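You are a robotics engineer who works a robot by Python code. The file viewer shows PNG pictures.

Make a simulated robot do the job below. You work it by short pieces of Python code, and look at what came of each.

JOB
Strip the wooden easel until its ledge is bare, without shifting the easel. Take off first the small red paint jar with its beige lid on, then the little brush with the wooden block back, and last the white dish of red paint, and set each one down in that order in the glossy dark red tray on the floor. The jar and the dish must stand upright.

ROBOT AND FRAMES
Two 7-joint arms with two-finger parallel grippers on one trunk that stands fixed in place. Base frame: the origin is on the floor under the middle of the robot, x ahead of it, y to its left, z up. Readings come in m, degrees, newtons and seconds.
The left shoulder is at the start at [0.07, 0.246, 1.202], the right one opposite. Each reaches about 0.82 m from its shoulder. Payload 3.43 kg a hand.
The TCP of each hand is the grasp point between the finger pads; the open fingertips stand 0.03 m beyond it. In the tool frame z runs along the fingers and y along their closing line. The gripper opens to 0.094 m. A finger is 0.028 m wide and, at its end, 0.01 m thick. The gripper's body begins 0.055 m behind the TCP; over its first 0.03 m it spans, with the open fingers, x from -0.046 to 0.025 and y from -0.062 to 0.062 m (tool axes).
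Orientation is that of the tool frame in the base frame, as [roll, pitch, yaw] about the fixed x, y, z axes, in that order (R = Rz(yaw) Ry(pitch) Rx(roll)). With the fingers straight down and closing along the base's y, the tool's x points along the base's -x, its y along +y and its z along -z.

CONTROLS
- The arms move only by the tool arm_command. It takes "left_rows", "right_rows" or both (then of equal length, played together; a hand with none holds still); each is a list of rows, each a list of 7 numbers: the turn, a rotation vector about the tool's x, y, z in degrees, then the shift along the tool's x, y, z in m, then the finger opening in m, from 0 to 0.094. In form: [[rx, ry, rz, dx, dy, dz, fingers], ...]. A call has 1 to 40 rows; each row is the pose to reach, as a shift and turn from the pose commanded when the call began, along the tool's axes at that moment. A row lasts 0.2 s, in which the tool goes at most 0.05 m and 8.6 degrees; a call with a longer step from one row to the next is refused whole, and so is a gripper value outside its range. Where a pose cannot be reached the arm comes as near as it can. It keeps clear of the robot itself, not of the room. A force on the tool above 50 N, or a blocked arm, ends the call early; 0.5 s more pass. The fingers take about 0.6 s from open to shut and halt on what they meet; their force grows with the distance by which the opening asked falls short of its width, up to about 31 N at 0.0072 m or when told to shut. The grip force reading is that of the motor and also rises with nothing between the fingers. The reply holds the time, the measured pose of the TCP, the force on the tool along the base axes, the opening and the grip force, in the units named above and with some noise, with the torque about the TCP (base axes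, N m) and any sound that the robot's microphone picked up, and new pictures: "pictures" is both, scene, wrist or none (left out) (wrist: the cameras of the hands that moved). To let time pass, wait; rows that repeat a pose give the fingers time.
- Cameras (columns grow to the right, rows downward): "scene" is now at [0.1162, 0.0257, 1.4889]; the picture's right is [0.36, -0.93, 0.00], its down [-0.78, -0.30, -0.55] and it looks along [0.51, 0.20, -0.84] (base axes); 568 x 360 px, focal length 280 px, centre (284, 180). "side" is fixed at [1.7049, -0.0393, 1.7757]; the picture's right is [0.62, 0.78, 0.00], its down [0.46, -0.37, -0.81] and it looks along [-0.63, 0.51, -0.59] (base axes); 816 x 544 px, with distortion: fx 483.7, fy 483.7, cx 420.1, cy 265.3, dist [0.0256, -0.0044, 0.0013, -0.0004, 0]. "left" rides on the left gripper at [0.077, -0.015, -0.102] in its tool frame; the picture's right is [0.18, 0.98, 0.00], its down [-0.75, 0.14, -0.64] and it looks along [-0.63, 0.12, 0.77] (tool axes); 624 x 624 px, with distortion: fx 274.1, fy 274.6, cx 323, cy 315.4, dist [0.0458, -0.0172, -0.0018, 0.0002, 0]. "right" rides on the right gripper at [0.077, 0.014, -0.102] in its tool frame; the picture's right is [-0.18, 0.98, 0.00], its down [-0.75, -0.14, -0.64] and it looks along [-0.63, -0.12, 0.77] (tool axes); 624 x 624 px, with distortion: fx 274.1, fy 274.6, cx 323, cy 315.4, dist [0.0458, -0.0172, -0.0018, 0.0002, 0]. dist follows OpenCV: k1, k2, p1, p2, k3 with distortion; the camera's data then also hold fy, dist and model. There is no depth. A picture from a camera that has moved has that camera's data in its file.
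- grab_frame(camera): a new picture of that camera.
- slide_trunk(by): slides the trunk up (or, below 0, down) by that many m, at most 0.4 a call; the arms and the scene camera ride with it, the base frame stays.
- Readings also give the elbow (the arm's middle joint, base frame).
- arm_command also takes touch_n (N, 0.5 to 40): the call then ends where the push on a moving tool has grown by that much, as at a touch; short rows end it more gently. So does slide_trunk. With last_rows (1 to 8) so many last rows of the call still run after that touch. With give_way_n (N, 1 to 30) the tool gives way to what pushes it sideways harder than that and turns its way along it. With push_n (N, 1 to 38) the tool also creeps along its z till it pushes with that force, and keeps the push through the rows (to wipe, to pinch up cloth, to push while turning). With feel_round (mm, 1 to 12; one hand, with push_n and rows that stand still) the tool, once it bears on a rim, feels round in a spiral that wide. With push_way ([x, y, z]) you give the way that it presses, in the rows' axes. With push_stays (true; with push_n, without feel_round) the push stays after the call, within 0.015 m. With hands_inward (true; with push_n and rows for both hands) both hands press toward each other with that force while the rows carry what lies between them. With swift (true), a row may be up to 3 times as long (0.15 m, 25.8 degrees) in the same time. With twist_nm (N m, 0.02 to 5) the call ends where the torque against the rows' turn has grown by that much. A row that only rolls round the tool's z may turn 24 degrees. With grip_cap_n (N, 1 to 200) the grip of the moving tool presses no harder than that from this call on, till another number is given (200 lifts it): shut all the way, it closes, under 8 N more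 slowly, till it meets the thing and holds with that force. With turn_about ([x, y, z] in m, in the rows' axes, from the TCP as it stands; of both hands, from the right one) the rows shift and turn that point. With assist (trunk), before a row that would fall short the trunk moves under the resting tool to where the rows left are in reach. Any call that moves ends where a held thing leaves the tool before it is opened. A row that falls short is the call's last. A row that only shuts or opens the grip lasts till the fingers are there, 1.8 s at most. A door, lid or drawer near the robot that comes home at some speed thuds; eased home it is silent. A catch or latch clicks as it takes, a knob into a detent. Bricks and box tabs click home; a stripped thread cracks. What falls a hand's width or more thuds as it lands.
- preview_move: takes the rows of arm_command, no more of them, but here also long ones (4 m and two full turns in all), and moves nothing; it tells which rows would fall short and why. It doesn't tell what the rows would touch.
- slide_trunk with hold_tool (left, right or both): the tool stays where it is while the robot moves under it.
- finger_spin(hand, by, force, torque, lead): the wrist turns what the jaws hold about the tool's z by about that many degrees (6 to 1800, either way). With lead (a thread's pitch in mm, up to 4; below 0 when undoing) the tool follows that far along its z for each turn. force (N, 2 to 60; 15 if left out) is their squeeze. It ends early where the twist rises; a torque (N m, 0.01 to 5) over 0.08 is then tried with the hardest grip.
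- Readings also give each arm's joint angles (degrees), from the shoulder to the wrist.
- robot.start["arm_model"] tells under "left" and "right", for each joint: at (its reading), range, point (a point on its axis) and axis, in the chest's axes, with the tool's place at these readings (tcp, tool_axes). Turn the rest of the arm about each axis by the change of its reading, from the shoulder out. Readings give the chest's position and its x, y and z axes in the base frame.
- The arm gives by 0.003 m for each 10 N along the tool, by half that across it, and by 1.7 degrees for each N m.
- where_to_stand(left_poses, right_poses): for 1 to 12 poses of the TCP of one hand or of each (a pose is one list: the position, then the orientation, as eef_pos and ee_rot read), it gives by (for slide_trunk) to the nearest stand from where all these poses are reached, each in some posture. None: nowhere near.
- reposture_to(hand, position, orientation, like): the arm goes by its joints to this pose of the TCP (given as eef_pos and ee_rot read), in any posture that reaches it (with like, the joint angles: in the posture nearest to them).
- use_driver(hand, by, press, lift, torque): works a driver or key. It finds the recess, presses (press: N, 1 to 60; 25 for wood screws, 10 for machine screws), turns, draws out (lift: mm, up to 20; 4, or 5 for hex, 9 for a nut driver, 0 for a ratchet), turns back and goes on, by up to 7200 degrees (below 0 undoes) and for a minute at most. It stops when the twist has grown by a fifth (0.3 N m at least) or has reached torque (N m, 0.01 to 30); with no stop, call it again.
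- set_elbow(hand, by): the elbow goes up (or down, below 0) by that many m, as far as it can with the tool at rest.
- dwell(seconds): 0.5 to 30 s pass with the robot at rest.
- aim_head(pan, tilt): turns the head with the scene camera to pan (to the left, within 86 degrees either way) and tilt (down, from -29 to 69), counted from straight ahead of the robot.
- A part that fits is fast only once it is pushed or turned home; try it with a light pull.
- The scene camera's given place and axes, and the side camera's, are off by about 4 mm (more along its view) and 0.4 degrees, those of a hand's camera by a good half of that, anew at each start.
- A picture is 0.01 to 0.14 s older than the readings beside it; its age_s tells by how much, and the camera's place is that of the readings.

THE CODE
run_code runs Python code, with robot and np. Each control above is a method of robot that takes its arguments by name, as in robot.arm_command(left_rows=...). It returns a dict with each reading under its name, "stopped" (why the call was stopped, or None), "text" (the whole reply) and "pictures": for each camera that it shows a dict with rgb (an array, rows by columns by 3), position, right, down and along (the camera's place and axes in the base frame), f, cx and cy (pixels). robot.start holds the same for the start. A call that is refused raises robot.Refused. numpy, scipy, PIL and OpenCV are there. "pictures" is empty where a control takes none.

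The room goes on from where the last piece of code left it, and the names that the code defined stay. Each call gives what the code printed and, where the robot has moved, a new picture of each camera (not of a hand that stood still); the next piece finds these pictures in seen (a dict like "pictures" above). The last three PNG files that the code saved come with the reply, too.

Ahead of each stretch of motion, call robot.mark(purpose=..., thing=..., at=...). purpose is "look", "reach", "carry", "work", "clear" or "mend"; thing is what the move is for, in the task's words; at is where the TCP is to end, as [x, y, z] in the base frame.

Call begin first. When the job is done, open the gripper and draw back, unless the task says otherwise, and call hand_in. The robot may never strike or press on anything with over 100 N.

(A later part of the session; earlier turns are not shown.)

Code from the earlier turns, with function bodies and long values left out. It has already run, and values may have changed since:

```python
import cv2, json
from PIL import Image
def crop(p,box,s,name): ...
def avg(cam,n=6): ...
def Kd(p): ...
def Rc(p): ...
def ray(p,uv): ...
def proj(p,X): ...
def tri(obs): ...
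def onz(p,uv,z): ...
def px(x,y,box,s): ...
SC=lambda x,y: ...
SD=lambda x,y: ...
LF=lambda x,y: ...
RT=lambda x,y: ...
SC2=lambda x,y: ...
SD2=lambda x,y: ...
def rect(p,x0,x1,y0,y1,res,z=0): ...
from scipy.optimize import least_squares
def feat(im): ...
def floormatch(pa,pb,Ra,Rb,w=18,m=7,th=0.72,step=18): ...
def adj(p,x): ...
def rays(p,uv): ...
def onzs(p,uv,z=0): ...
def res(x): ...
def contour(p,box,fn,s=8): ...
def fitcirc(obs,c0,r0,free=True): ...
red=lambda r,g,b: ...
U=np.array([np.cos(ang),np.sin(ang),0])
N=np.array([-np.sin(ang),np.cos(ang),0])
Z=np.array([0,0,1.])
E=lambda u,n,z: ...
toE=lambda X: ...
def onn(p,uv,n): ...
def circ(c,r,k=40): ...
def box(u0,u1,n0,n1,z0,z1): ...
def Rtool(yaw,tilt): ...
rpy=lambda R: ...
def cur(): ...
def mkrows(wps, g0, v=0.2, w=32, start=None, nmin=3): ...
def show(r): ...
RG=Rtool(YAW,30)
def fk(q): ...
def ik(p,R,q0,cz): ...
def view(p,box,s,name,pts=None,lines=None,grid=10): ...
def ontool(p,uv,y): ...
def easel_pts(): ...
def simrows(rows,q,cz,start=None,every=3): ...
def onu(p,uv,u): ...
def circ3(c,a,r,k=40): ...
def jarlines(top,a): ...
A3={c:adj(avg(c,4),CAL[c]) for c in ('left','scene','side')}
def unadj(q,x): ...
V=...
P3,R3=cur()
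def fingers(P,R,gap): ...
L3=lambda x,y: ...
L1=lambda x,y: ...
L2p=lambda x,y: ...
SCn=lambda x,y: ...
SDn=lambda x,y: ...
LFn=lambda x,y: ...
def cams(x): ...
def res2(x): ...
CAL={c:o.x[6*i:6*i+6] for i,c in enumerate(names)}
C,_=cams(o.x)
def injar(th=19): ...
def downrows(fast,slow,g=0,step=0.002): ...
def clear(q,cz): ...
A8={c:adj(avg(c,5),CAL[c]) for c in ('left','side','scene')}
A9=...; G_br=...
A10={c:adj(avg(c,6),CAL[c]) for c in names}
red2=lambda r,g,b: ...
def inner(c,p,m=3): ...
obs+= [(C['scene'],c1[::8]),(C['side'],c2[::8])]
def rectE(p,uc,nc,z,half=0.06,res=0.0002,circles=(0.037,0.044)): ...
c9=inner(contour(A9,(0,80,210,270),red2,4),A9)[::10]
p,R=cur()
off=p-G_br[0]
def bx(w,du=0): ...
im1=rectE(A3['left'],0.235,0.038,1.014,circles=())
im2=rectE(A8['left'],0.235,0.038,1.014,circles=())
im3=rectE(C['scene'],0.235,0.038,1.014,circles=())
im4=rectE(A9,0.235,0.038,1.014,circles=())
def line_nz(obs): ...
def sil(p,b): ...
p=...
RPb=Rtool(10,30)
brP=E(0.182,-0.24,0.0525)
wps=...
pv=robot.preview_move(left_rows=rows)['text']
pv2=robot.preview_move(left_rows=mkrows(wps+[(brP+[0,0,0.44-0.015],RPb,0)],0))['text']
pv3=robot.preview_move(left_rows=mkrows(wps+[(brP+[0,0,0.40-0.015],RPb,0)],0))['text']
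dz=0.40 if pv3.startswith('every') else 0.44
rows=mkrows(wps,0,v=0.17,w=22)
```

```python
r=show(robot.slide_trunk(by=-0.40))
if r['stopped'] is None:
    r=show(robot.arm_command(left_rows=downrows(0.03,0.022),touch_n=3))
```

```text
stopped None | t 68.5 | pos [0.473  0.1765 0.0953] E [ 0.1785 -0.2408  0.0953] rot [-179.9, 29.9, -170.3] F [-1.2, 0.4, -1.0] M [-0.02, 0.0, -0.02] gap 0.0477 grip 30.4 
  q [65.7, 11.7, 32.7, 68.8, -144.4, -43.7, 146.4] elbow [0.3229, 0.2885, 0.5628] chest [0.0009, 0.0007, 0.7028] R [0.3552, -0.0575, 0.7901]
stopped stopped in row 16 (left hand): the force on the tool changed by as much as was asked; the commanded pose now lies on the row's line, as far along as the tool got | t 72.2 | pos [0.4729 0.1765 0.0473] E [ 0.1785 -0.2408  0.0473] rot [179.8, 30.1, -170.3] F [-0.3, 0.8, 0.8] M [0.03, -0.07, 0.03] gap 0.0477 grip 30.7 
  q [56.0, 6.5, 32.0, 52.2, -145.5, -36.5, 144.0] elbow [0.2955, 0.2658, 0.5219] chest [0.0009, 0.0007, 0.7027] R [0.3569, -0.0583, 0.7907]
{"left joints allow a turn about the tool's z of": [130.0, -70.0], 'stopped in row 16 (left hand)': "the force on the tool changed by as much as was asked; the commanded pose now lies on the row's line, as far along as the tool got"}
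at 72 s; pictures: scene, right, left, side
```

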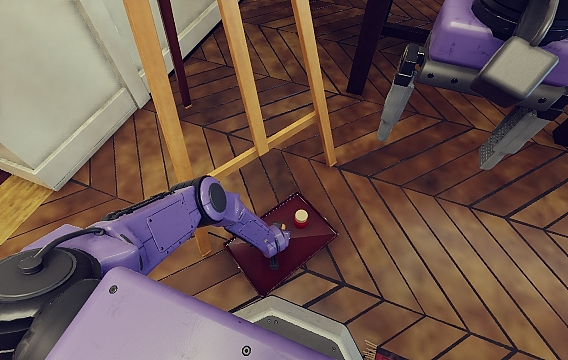

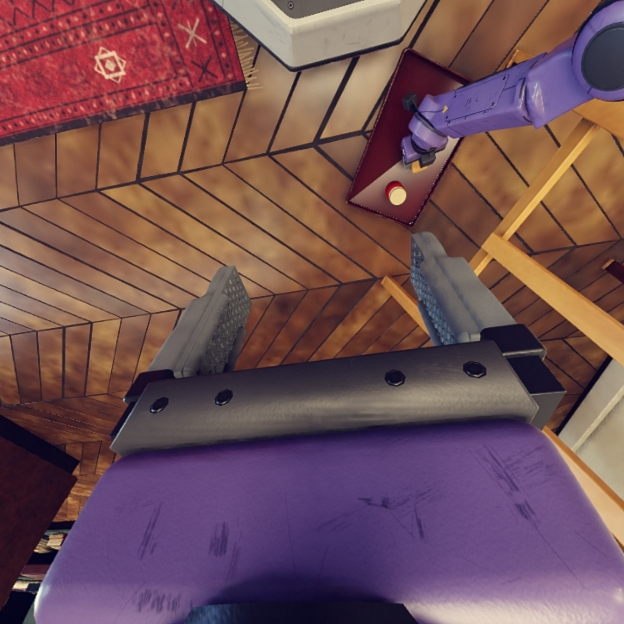

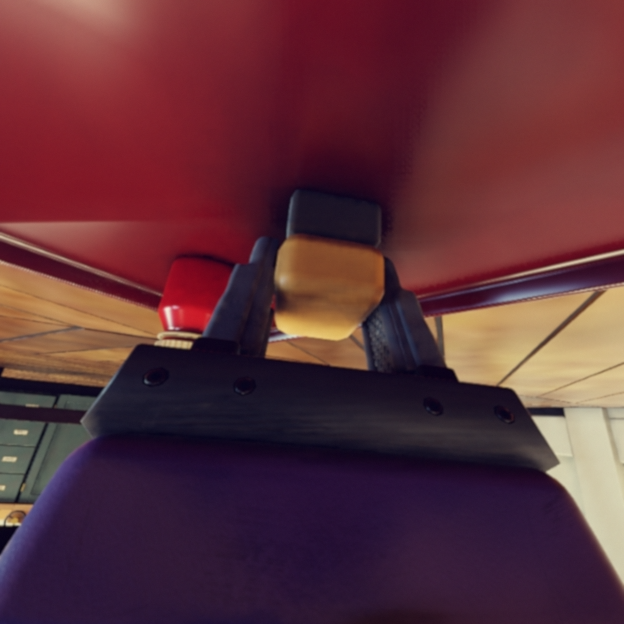

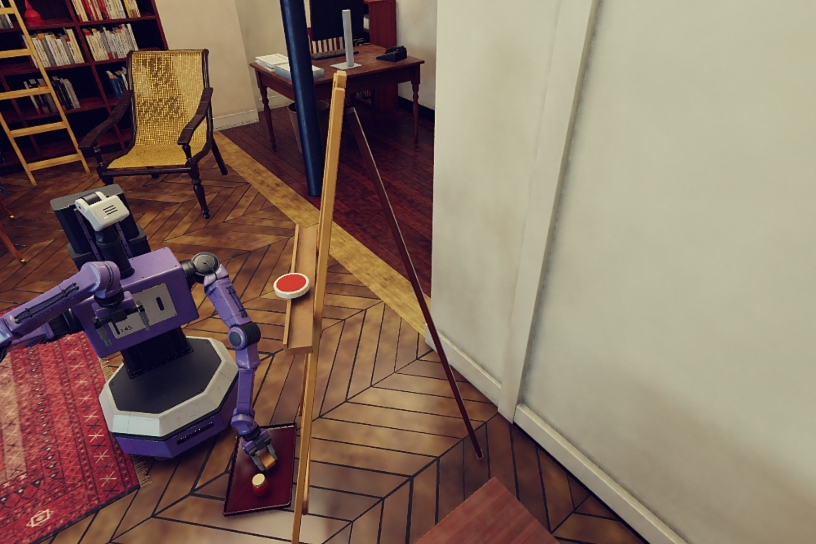

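```python
p,R=cur(); t=p-0.08*R[:,2]
robot.mark(purpose='clear',thing='little brush with the wooden block back',at=list(map(float,t)))
rows=[[0,0,0,0,0,0,g] for g in (0.047,0.054,0.066)]+mkrows([(t,RPb,0.072)],0.068,v=0.14)
r=show(robot.arm_command(left_rows=rows))
diT=E(0.3255,-0.0015,1.018)
robot.mark(purpose='reach',thing='white dish of red paint',at=list(map(float,diT)))
if r['stopped'] is None: r=show(robot.slide_trunk(by=0.40))
wps=[(E(0.25,-0.19,0.93),Rtool(40,30),0.088),(E(0.31,-0.10,1.075),Rtool(56,30),0.094),(diT+[0,0,0.055]-0.015*N,RG,0.094),(diT+[0,0,0.032],RG,0.094)]
rows=mkrows(wps,0.072,v=0.18,w=25)
print(len(rows),robot.preview_move(left_rows=rows)['text'])
print(robot.preview_move(left_rows=mkrows(wps+[(diT,RG,0.094),(diT+[0,0,0.04],RG,0.094)],0.072))['text'])
q=simrows(rows,np.array(r['left_joint angles']),1.102,every=2)
```

```text
stopped None | t 74.7 | pos [0.4326 0.1708 0.1166] E [ 0.1465 -0.266   0.1166] rot [-179.9, 29.5, -170.2] F [0.5, 0.9, -0.2] M [-0.01, 0.0, 0.03] gap 0.0717 grip 0.1 
  q [69.3, 15.8, 33.8, 82.7, -145.4, -53.4, 151.9] elbow [0.3281, 0.3129, 0.5814] chest [0.0009, 0.0007, 0.7028] R [0.357, -0.0583, 0.7907]
{"left joints allow a turn about the tool's z of": [130.0, -70.0]}
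stopped None | t 80.3 | pos [0.4334 0.1702 0.5174] E [ 0.1475 -0.2661  0.5174] rot [-179.9, 29.5, -170.2] F [0.0, -0.2, 0.7] M [0.01, -0.02, 0.01] gap 0.0717 grip 0.1 
  q [69.2, 15.8, 33.8, 82.5, -145.4, -53.4, 151.9] elbow [0.3253, 0.3108, 0.981] chest [0.0018, -0.0002, 1.1035] R [0.3551, -0.0588, 1.1901]
23 every row is in reach
every row is in reach
0 [ 0.148 -0.266  0.526] [  71.   17.   34.   85. -145.  -54.  152.] 0.0 ('easel 0.196 righthand 0.341', array([0.33, 0.31, 0.99]))
2 [ 0.156 -0.261  0.587] [  81.   21.   35.   97. -137.  -60.  152.] 0.0 ('easel 0.182 righthand 0.338', array([0.34, 0.33, 1.03]))
4 [ 0.169 -0.252  0.657] [  92.   24.   37.  106. -126.  -65.  150.] 0.0 ('easel 0.190 righthand 0.322', array([0.34, 0.35, 1.09]))
6 [ 0.185 -0.24   0.725] [ 102.   27.   39.  112. -113.  -68.  147.] 0.0 ('easel 0.210 righthand 0.285', array([0.34, 0.36, 1.13]))
8 [ 0.204 -0.227  0.79 ] [ 111.   29.   42.  113. -100.  -72.  143.] 0.0 ('easel 0.234 righthand 0.246', array([0.32, 0.37, 1.17]))
10 [ 0.224 -0.211  0.854] [118.  30.  45. 111. -87. -76. 139.] 0.0 ('easel 0.257 righthand 0.211', array([0.31, 0.37, 1.2 ]))
12 [ 0.245 -0.194  0.915] [123.  29.  48. 105. -74. -82. 135.] 0.0 ('easel 0.281 righthand 0.193', array([0.3 , 0.37, 1.23]))
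14 [ 0.267 -0.172  0.982] [127.  27.  51.  95. -62. -90. 132.] 0.0 ('easel 0.282 righthand 0.202', array([0.3 , 0.36, 1.25]))
16 [ 0.291 -0.137  1.05 ] [128.  23.  52.  80. -52. -99. 128.] 0.0 ('easel 0.293 righthand 0.234', array([0.3 , 0.34, 1.26]))
18 [ 0.313 -0.091  1.075] [ 124.   18.   53.   62.  -48. -103.  123.] 0.0 ('easel 0.284 righthand 0.260', array([0.31, 0.31, 1.24]))
20 [ 0.325 -0.019  1.073] [ 115.   13.   54.   38.  -49. -103.  110.] 0.1 ('easel 0.232 righthand 0.278', array([0.34, 0.29, 1.21]))
22 [ 0.325 -0.002  1.05 ] [ 112.   13.   53.   35.  -51. -100.  107.] 0.0 ('easel 0.210 righthand 0.282', array([0.34, 0.29, 1.19]))
at 80 s; pictures: scene, right, left, side
```

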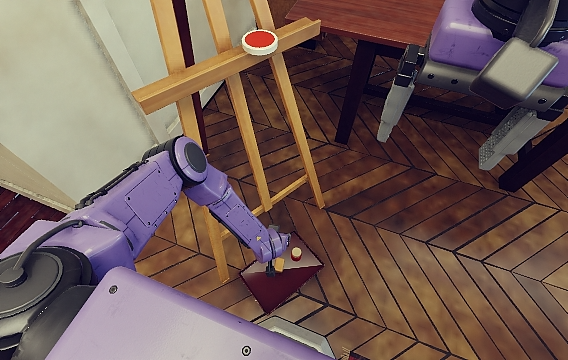

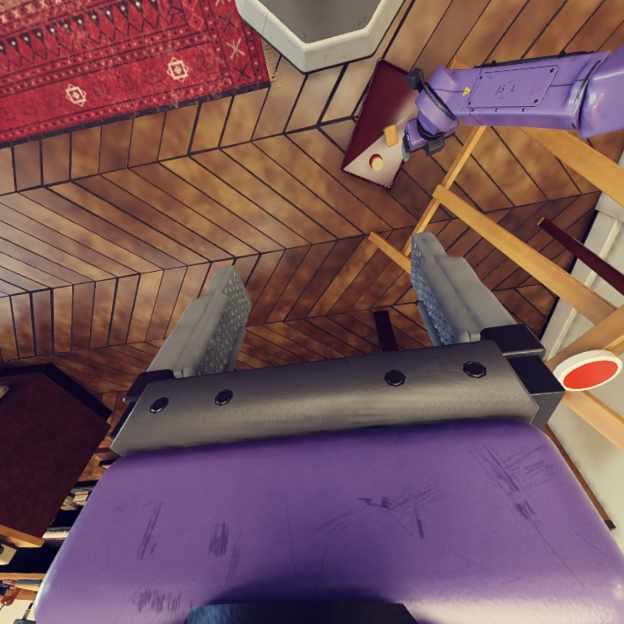

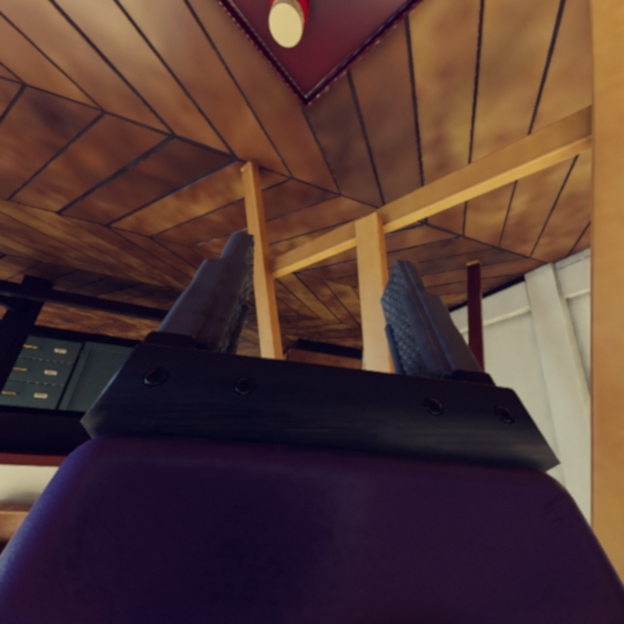

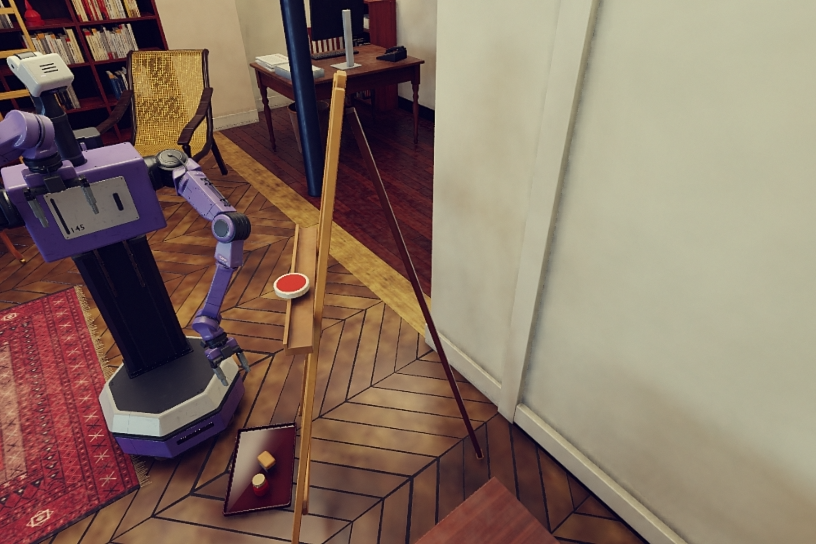

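```python
wps=[(E(0.25,-0.19,0.93),Rtool(40,30),0.088),(E(0.31,-0.10,1.07),Rtool(56,30),0.094),(diT+[0,0,0.052]-0.02*N,RG,0.094),(diT+[0,0,0.033],RG,0.094)]
rows=mkrows(wps,0.072,v=0.16,w=25,start=(cur()[0],Rtool(9.8,29.75)))
r=show(robot.arm_command(left_rows=rows))
def dishfit(p,z=1.0,b=(180,60,470,345)):
    c=inner(contour(p,b,red2,4),p)[::8]
    X=np.array([toE(k_) for k_ in onzs(p,c,z)]); o=least_squares(lambda v:np.hypot(X[:,0]-v[0],X[:,1]-v[1])-v[2],[0.325,0.007,0.036],loss='soft_l1',f_scale=0.0003); return o.x,np.std(o.fun).round(5)
# tool pose from the averaged camera pose
RELR=R3.T@Rc(V['l3'][1]); RELp=R3.T@(V['l3'][1]['position']-P3); print(RELp)
def tips(p):
    # inner fingertip corners from their fixed pixel places at full opening are overlaid below
    return None
A11={c:adj(avg(c,8),CAL[c]) for c in ('left','side','scene')}
for z in (0.999,1.0,1.001): print(z,dishfit(A11['left'],z))
p,R=cur(); d=dishfit(A11['left'])[0]
view(A11['left'],(190,90,470,330),4,'a.png',lines=[circ(E(d[0],d[1],0.9985),0.0447,80),circ(E(d[0],d[1],0.984),0.0447,80)]+fingers(p,R,0.094)[::2],grid=20)
view(A11['side'],(255,230,330,310),12,'b.png',lines=fingers(p,R,0.094))
```

```text
stopped None | t 86.0 | pos [0.72   0.311  1.0506] E [ 0.3244 -0.0003  1.0506] rot [-179.9, 29.9, -120.1] F [-0.4, -0.1, -0.7] M [-0.01, 0.03, 0.03] gap 0.094 grip 0.0 
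  q [112.5, 12.8, 49.5, 34.7, -47.8, -98.6, 106.0] elbow [0.3435, 0.2881, 1.1966] chest [0.0017, -0.0, 1.1034] R [0.3555, -0.059, 1.1917]
{"left joints allow a turn about the tool's z of": [280.0, -70.0]}
[ 0.0778 -0.0151 -0.1023]
0.999 (array([0.3246, 0.0093, 0.0372]), np.float64(0.00633))
1.0 (array([0.3247, 0.008 , 0.0369]), np.float64(0.00627))
1.001 (array([0.3248, 0.0068, 0.0365]), np.float64(0.0062))
at 86 s; pictures: scene, left, side, a.png, b.png
```

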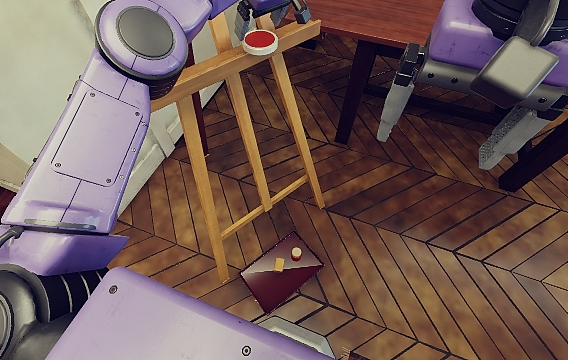

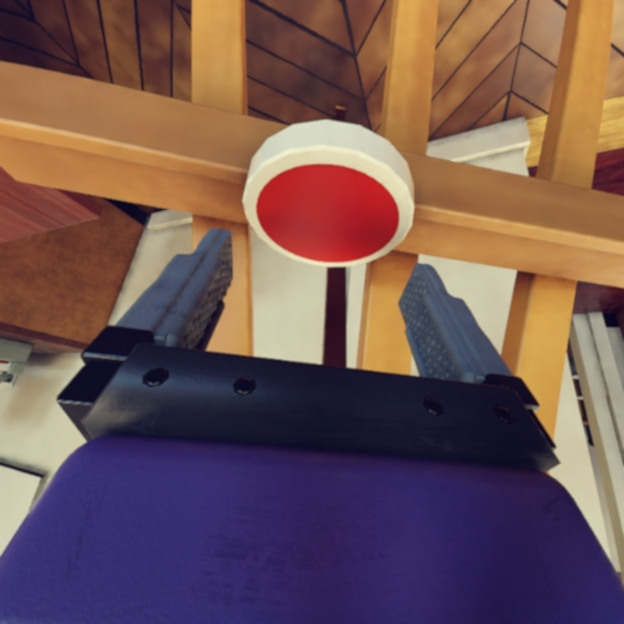

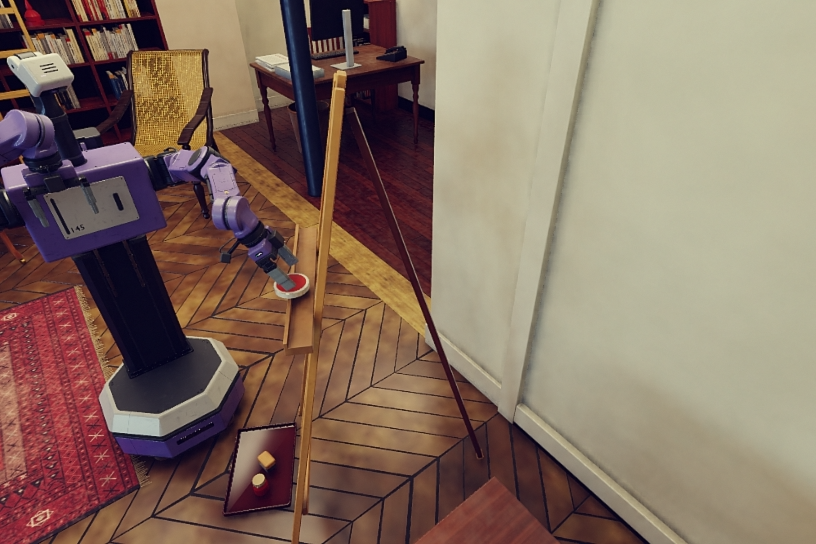

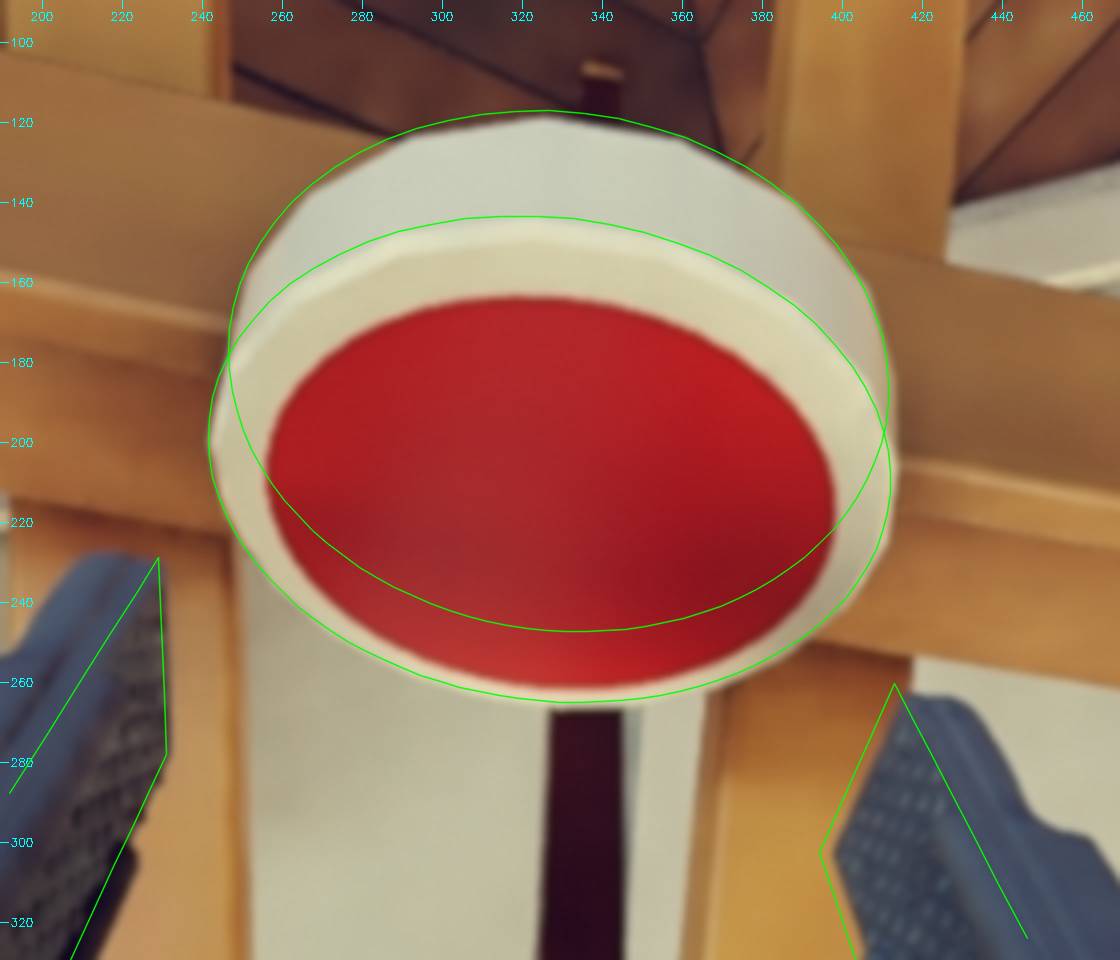

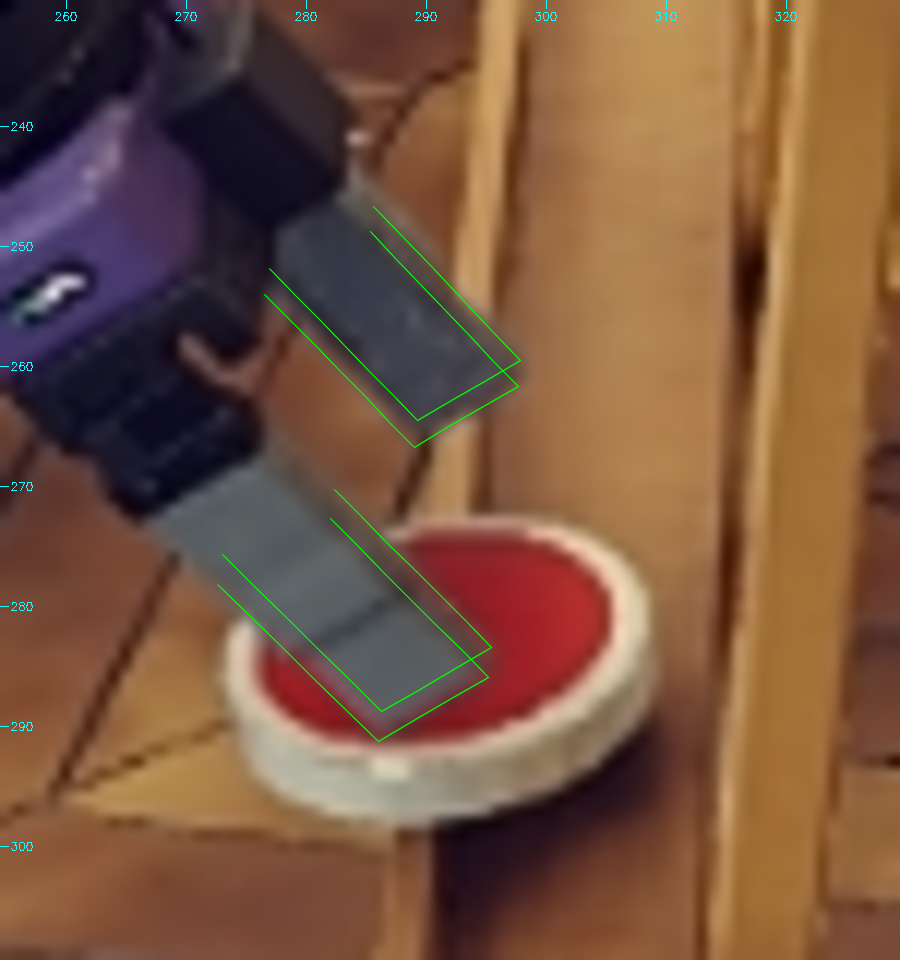

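```python
red2=lambda r,g,b:(r>85)&(r>1.8*g)&(g<125)&(g<1.35*b+12)
def toolpose(p):
    q=unadj(p,CAL['left']); R=Rc(q)@RELR.T; u,_,vt=np.linalg.svd(R); R=u@vt; return q['position']-R@np.array([0.077,-0.0146,-0.102]),R
TIP=[px(158,563,(190,90),4),px(904,695,(190,90),4),px(168,755,(190,90),4),px(833,852,(190,90),4)]
def tipsE(p):
    P,R=toolpose(p); out=[]
    for uv in TIP:
        o,v=ray(p,uv); out.append(toE(o+v*((0.0297-(o-P)@R[:,2])/(v@R[:,2]))))
    return np.array(out)
def report(p):
    d,s=dishfit(p); T=tipsE(p); print('tcp',toE(toolpose(p)[0]),'dish',d,s,'\n tips',T.round(4).tolist(),'mid u',T[:,0].mean().round(4)); return d,T
d,T=report(A11['left'])
du=d[0]-T[:,0].mean(); dn=(d[1]-0.0062)-T[:2,1].mean(); print(du,dn)
def rel(v,n,g):
    R=cur()[1]; return [[0,0,0]+[float(x) for x in R.T@(np.array(v)*k/n)]+[g] for k in range(1,n+1)]
r=show(robot.arm_command(left_rows=rel(du*U+dn*N-0.013*Z,4,0.094)))
A12=adj(avg('left',8),CAL['left']); d,T=report(A12)
view(A12,(190,90,470,330),4,'a.png',lines=[circ(E(d[0],d[1],0.9985),0.0447,80)],grid=20)
```

```text
tcp [0.3233 0.0005 1.0498] dish [0.324  0.0082 0.0374] 0.00018 
 tips [[0.3717, 0.004, 1.0175], [0.2751, 0.0044, 1.0178], [0.3714, 0.028, 1.0313], [0.2749, 0.0274, 1.0309]] mid u 0.3233
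0.0007367769944402469 -0.002159147114532782
stopped None | t 87.3 | pos [0.7198 0.3091 1.0382] E [ 0.3251 -0.002   1.0382] rot [-180.0, 29.7, -120.1] F [-0.3, -0.7, 0.2] M [-0.02, 0.01, -0.01] gap 0.094 grip 0.1 
  q [111.6, 13.9, 51.6, 37.0, -50.7, -98.1, 107.7] elbow [0.3421, 0.294, 1.1898] chest [0.0002, 0.0, 1.1017] R [0.3558, -0.059, 1.1916]
{"left joints allow a turn about the tool's z of": [280.0, -70.0]}
tcp [ 0.3268 -0.0019  1.0377] dish [0.3264 0.0097 0.0377] 0.00022 
 tips [[0.3751, 0.0016, 1.0055], [0.2785, 0.002, 1.0057], [0.3748, 0.0256, 1.0192], [0.2784, 0.025, 1.0188]] mid u 0.3267
at 87 s; pictures: scene, left, side, a.png
```

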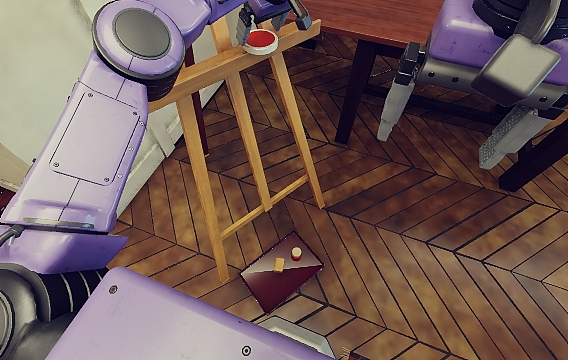

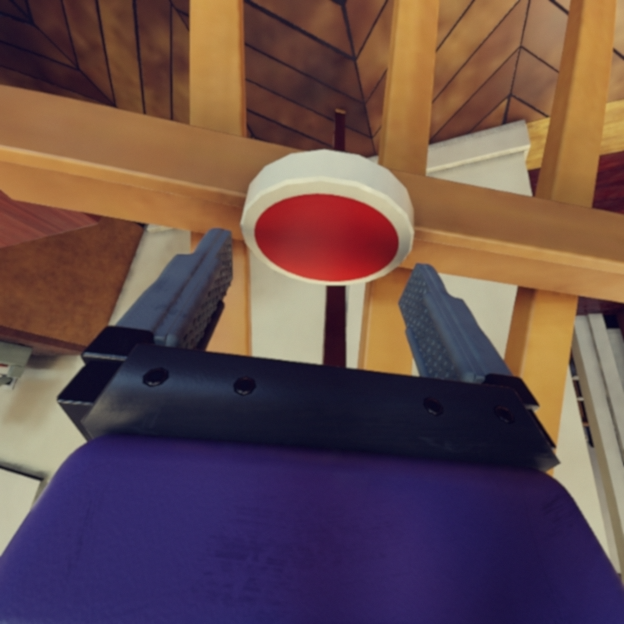

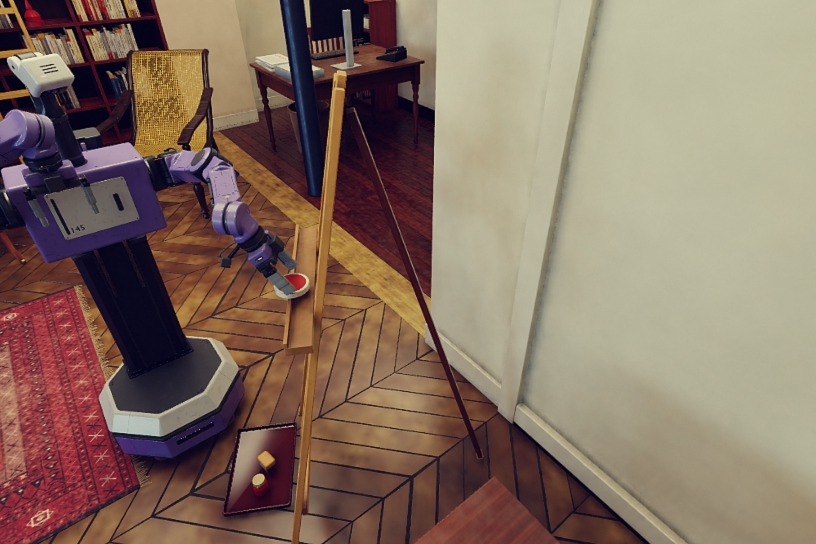

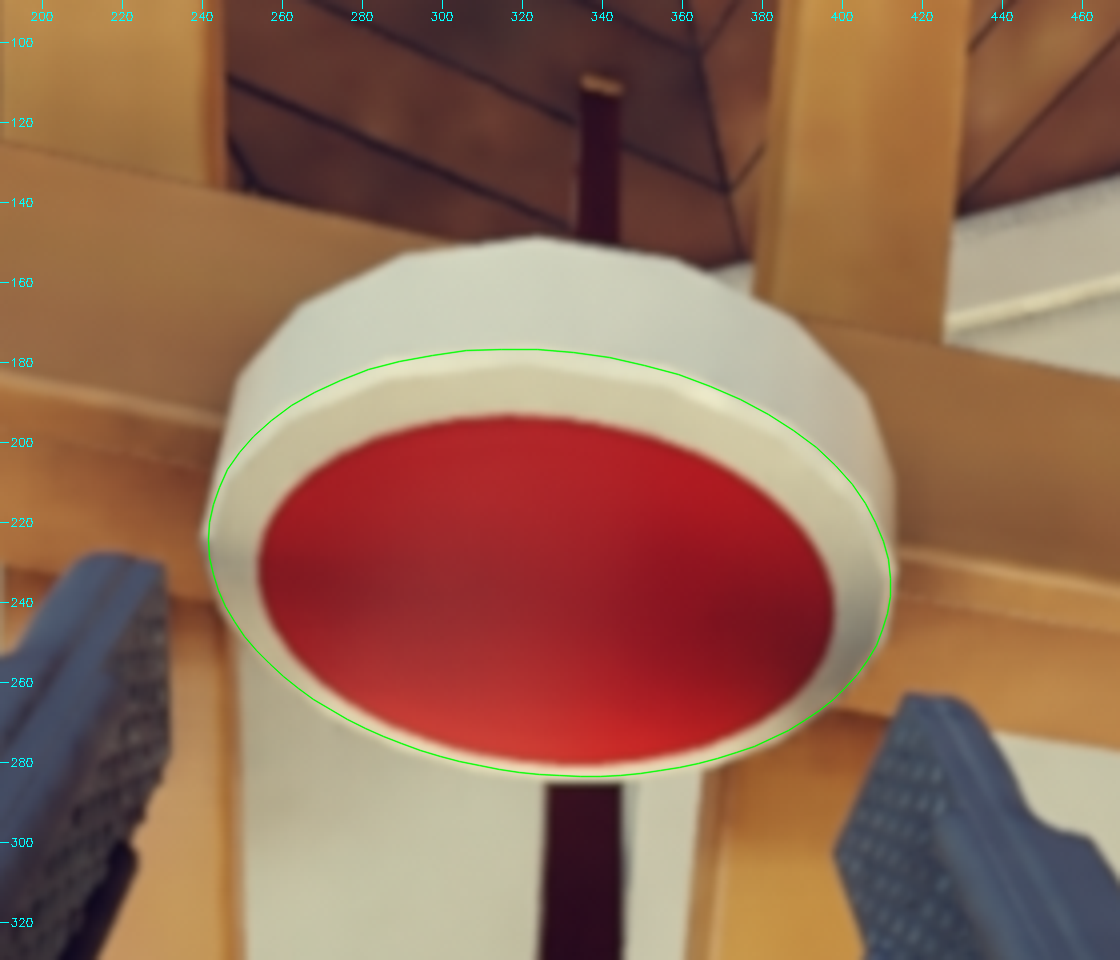

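```python
r=show(robot.arm_command(left_rows=rel(-0.0003*U+0.0003*N-0.0195*Z,10,0.094),touch_n=2.0))
A13=adj(avg('left',8),CAL['left']); d,T=report(A13)
view(A13,(190,130,470,370),4,'a.png',grid=20)
s13=adj(avg('side',6),CAL['side']); view(s13,(255,240,330,320),12,'b.png')
```

```text
stopped None | t 89.7 | pos [0.7206 0.3095 1.0181] E [ 0.3256 -0.0013  1.0181] rot [-179.9, 29.8, -120.1] F [-0.7, -0.2, 0.1] M [-0.01, -0.03, -0.01] gap 0.094 grip 0.0 
  q [110.9, 14.7, 50.4, 39.2, -51.6, -95.4, 108.3] elbow [0.3446, 0.2974, 1.1858] chest [0.0001, 0.0, 1.1018] R [0.3556, -0.059, 1.1916]
{"left joints allow a turn about the tool's z of": [280.0, -70.0]}
tcp [ 0.325 -0.001  1.019] dish [0.3248 0.0115 0.038 ] 0.00032 
 tips [[0.3734, 0.0025, 0.9869], [0.2769, 0.0029, 0.9869], [0.3731, 0.0265, 1.0007], [0.2767, 0.0259, 1.0001]] mid u 0.325
at 90 s; pictures: scene, left, side, a.png, b.png
```

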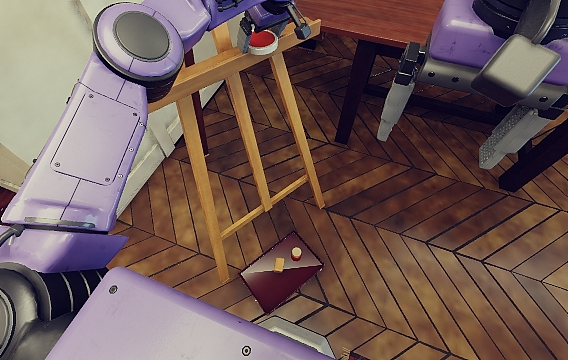

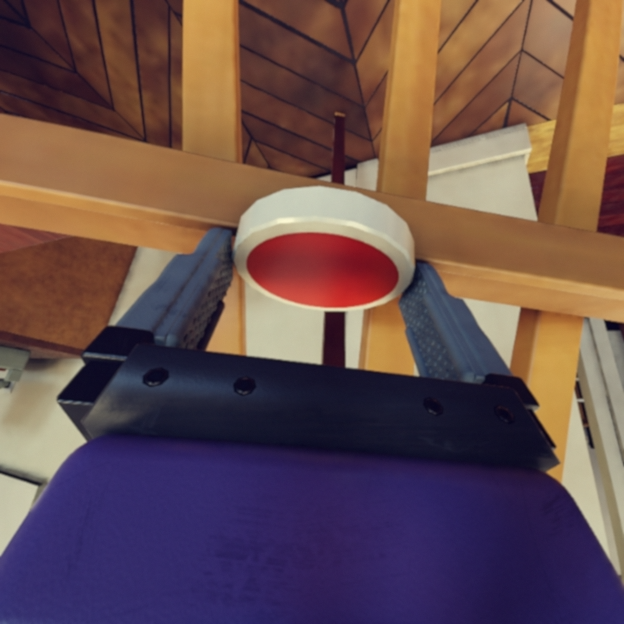

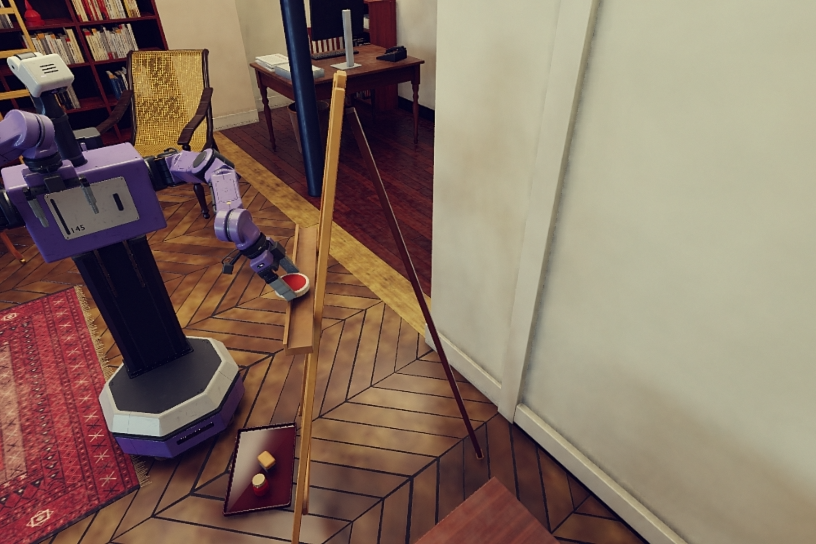

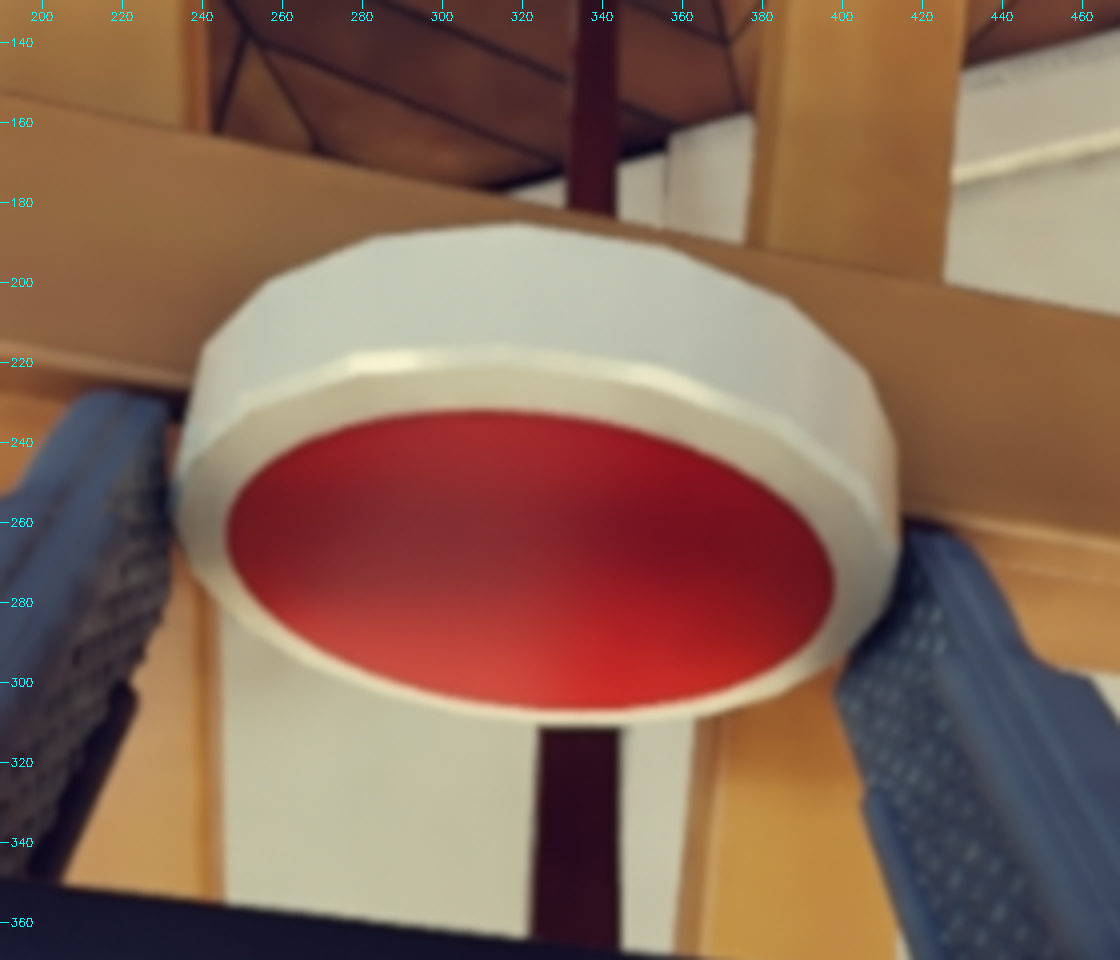

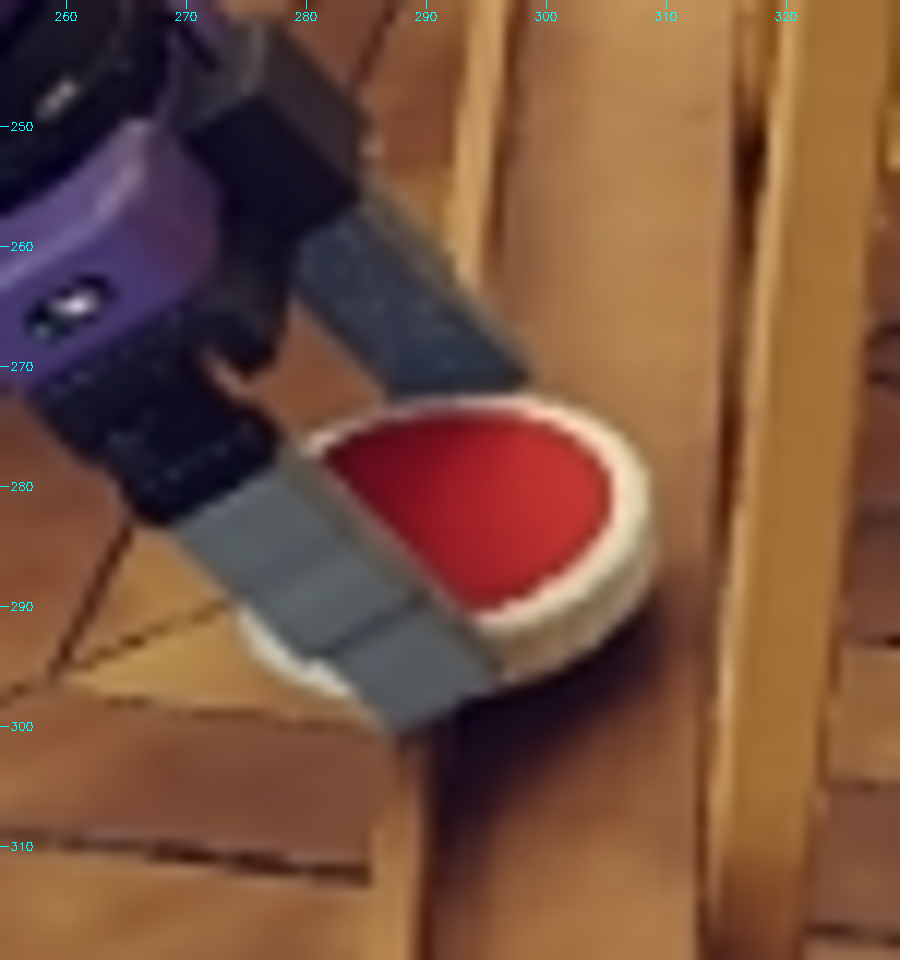

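```python
r=show(robot.arm_command(left_rows=[[0,0,0,0,0,0,g] for g in (0.090,0.086,0.080,0,0)]))
G_di=cur()
A14=adj(avg('left',8),CAL['left']); d,T=report(A14)
view(A14,(190,130,470,370),4,'a.png',grid=20)
s14=adj(avg('side',6),CAL['side']); view(s14,(255,240,330,320),12,'b.png')
```

```text
stopped None | t 91.2 | pos [0.7205 0.3096 1.0178] E [ 0.3255 -0.0012  1.0178] rot [-179.9, 29.8, -120.1] F [-0.4, 0.0, 0.6] M [-0.04, 0.01, -0.01] gap 0.0883 grip 31.0 
  q [110.9, 14.7, 50.3, 39.3, -51.6, -95.3, 108.4] elbow [0.3446, 0.2974, 1.1858] chest [0.0, 0.0, 1.1018] R [0.3555, -0.059, 1.1916]
{'left_mean force': [0.47, 0.24, 0.52], 'right_mean force': [0.21, 0.1, 0.06], "left joints allow a turn about the tool's z of": [280.0, -70.0]}
tcp [ 0.3248 -0.001   1.0187] dish [0.3241 0.0113 0.0381] 0.00031 
 tips [[0.3732, 0.0025, 0.9866], [0.2767, 0.003, 0.9866], [0.3729, 0.0265, 1.0004], [0.2765, 0.026, 0.9998]] mid u 0.3248
at 91 s; pictures: scene, left, side, a.png, b.png
```

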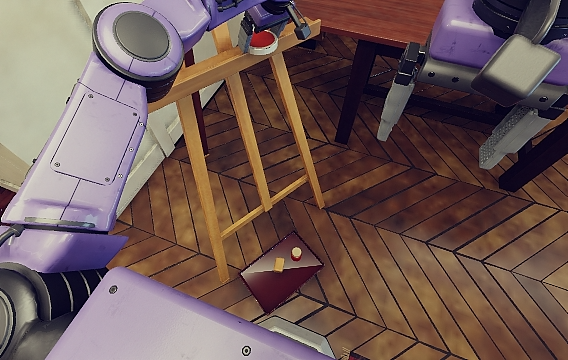

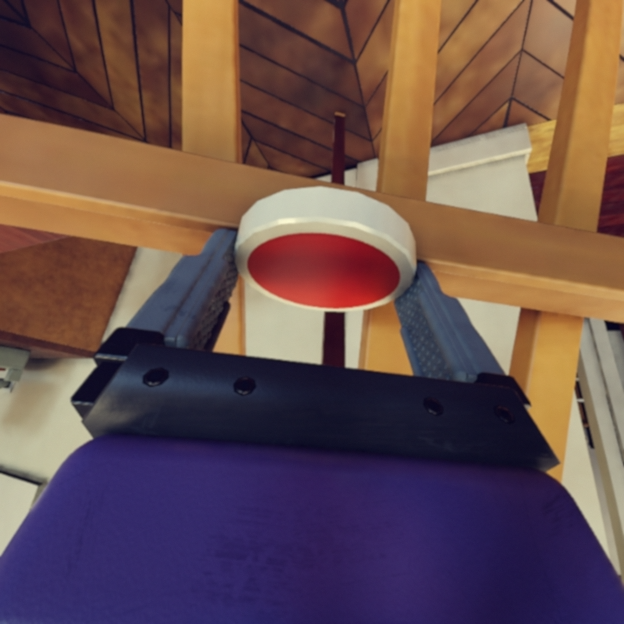

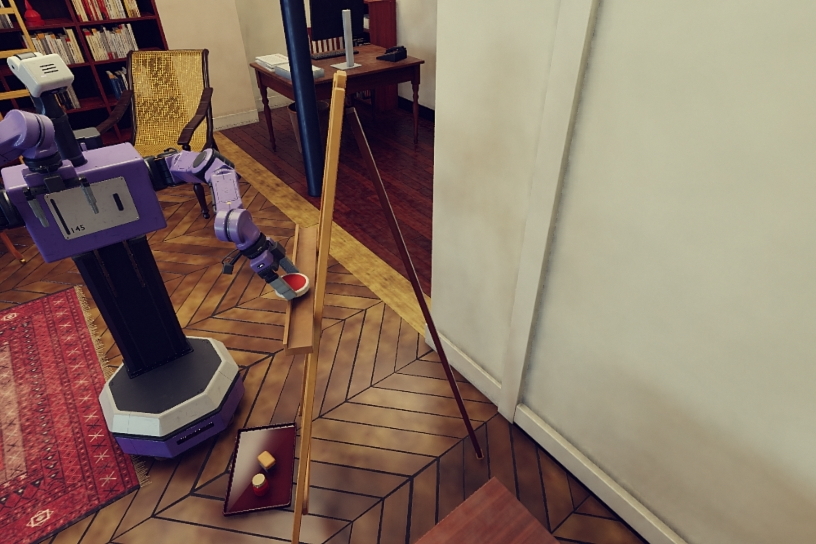

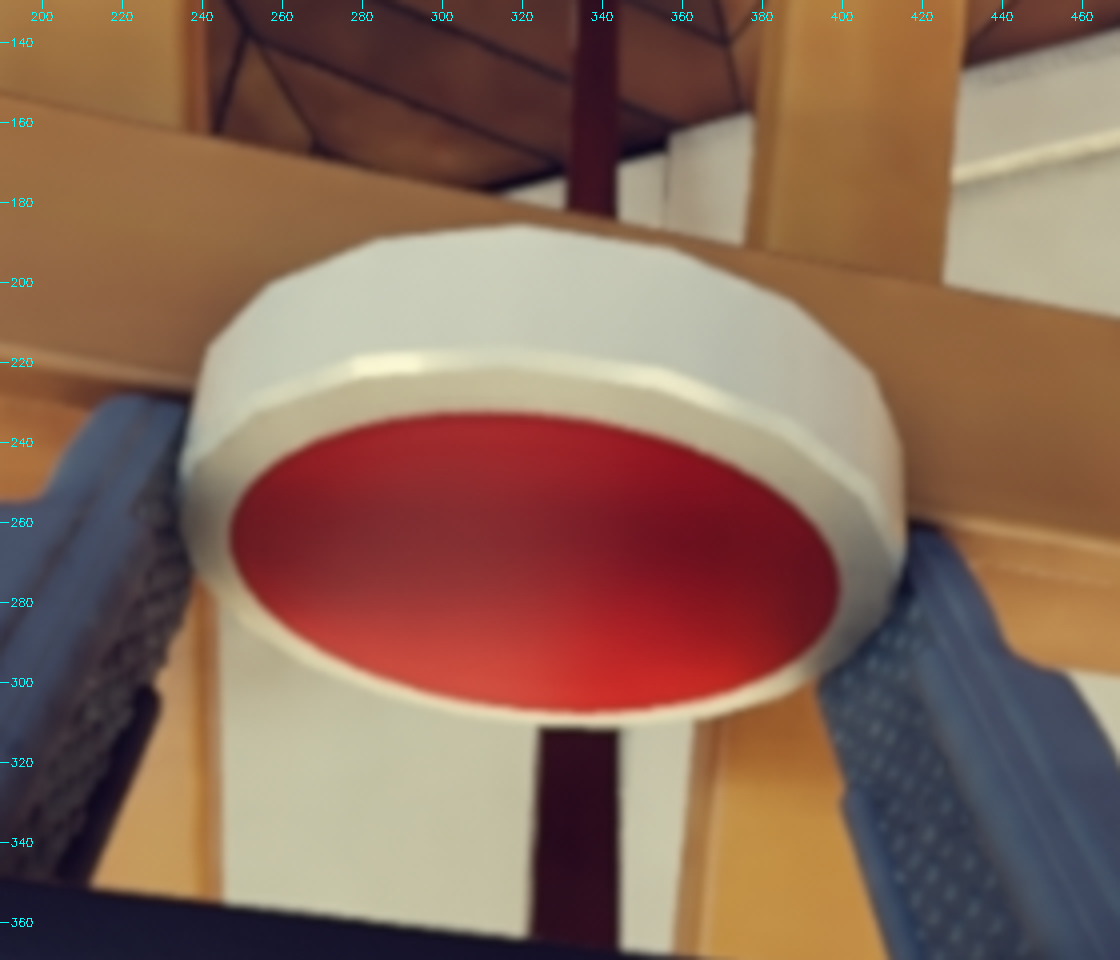

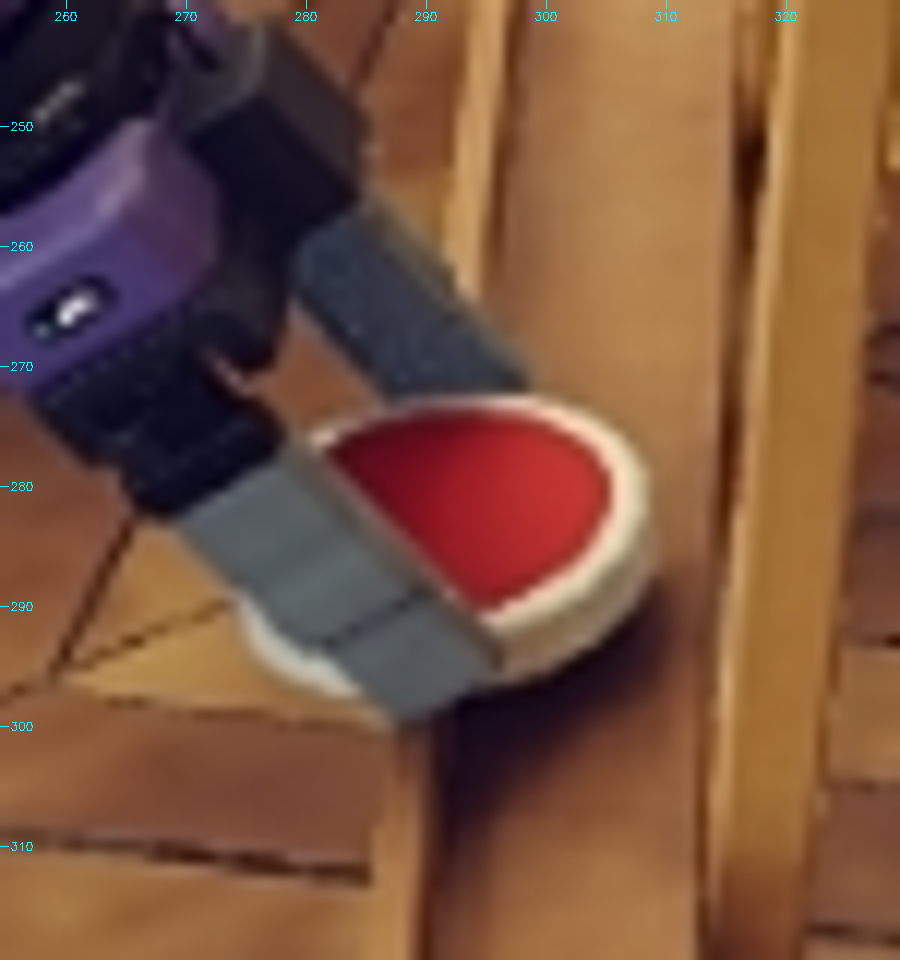

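```python
diP=E(0.075,-0.262,0.038)
robot.mark(purpose='carry',thing='white dish of red paint',at=list(map(float,diP)))
def paintpx(p):
    c=contour(p,(180,130,470,350),red2,4).astype(np.float32); return np.round(np.hstack(cv2.fitEllipse(c)),2)
R=cur()[1]
rows=[[0,0,0]+[float(x) for x in R.T@(Z*h)]+[0] for h in (0.002,0.005,0.010,0.016,0.022,0.027,0.030)]
r=show(robot.arm_command(left_rows=rows))
A15=adj(avg('left',6),CAL['left']); print(paintpx(A14),paintpx(A15))
s15=adj(avg('side',6),CAL['side']); view(s15,(255,240,330,320),12,'b.png')
```

```text
stopped None | t 93.6 | pos [0.7198 0.3094 1.0483] E [ 0.325  -0.0018  1.0483] rot [-179.9, 29.7, -120.2] F [-0.4, -0.1, -2.8] M [-0.04, 0.02, 0.03] gap 0.0883 grip 29.7 
  q [112.4, 13.2, 50.6, 35.7, -48.9, -98.8, 106.9] elbow [0.343, 0.2897, 1.1952] chest [0.0006, 0.0002, 1.1018] R [0.3565, -0.0571, 1.1898]
{"left joints allow a turn about the tool's z of": [280.0, -70.0]}
[323.36 270.02  72.78 152.34  96.2 ] [323.3  270.01  72.77 152.41  96.2 ]
at 94 s; pictures: scene, left, side, b.png
```

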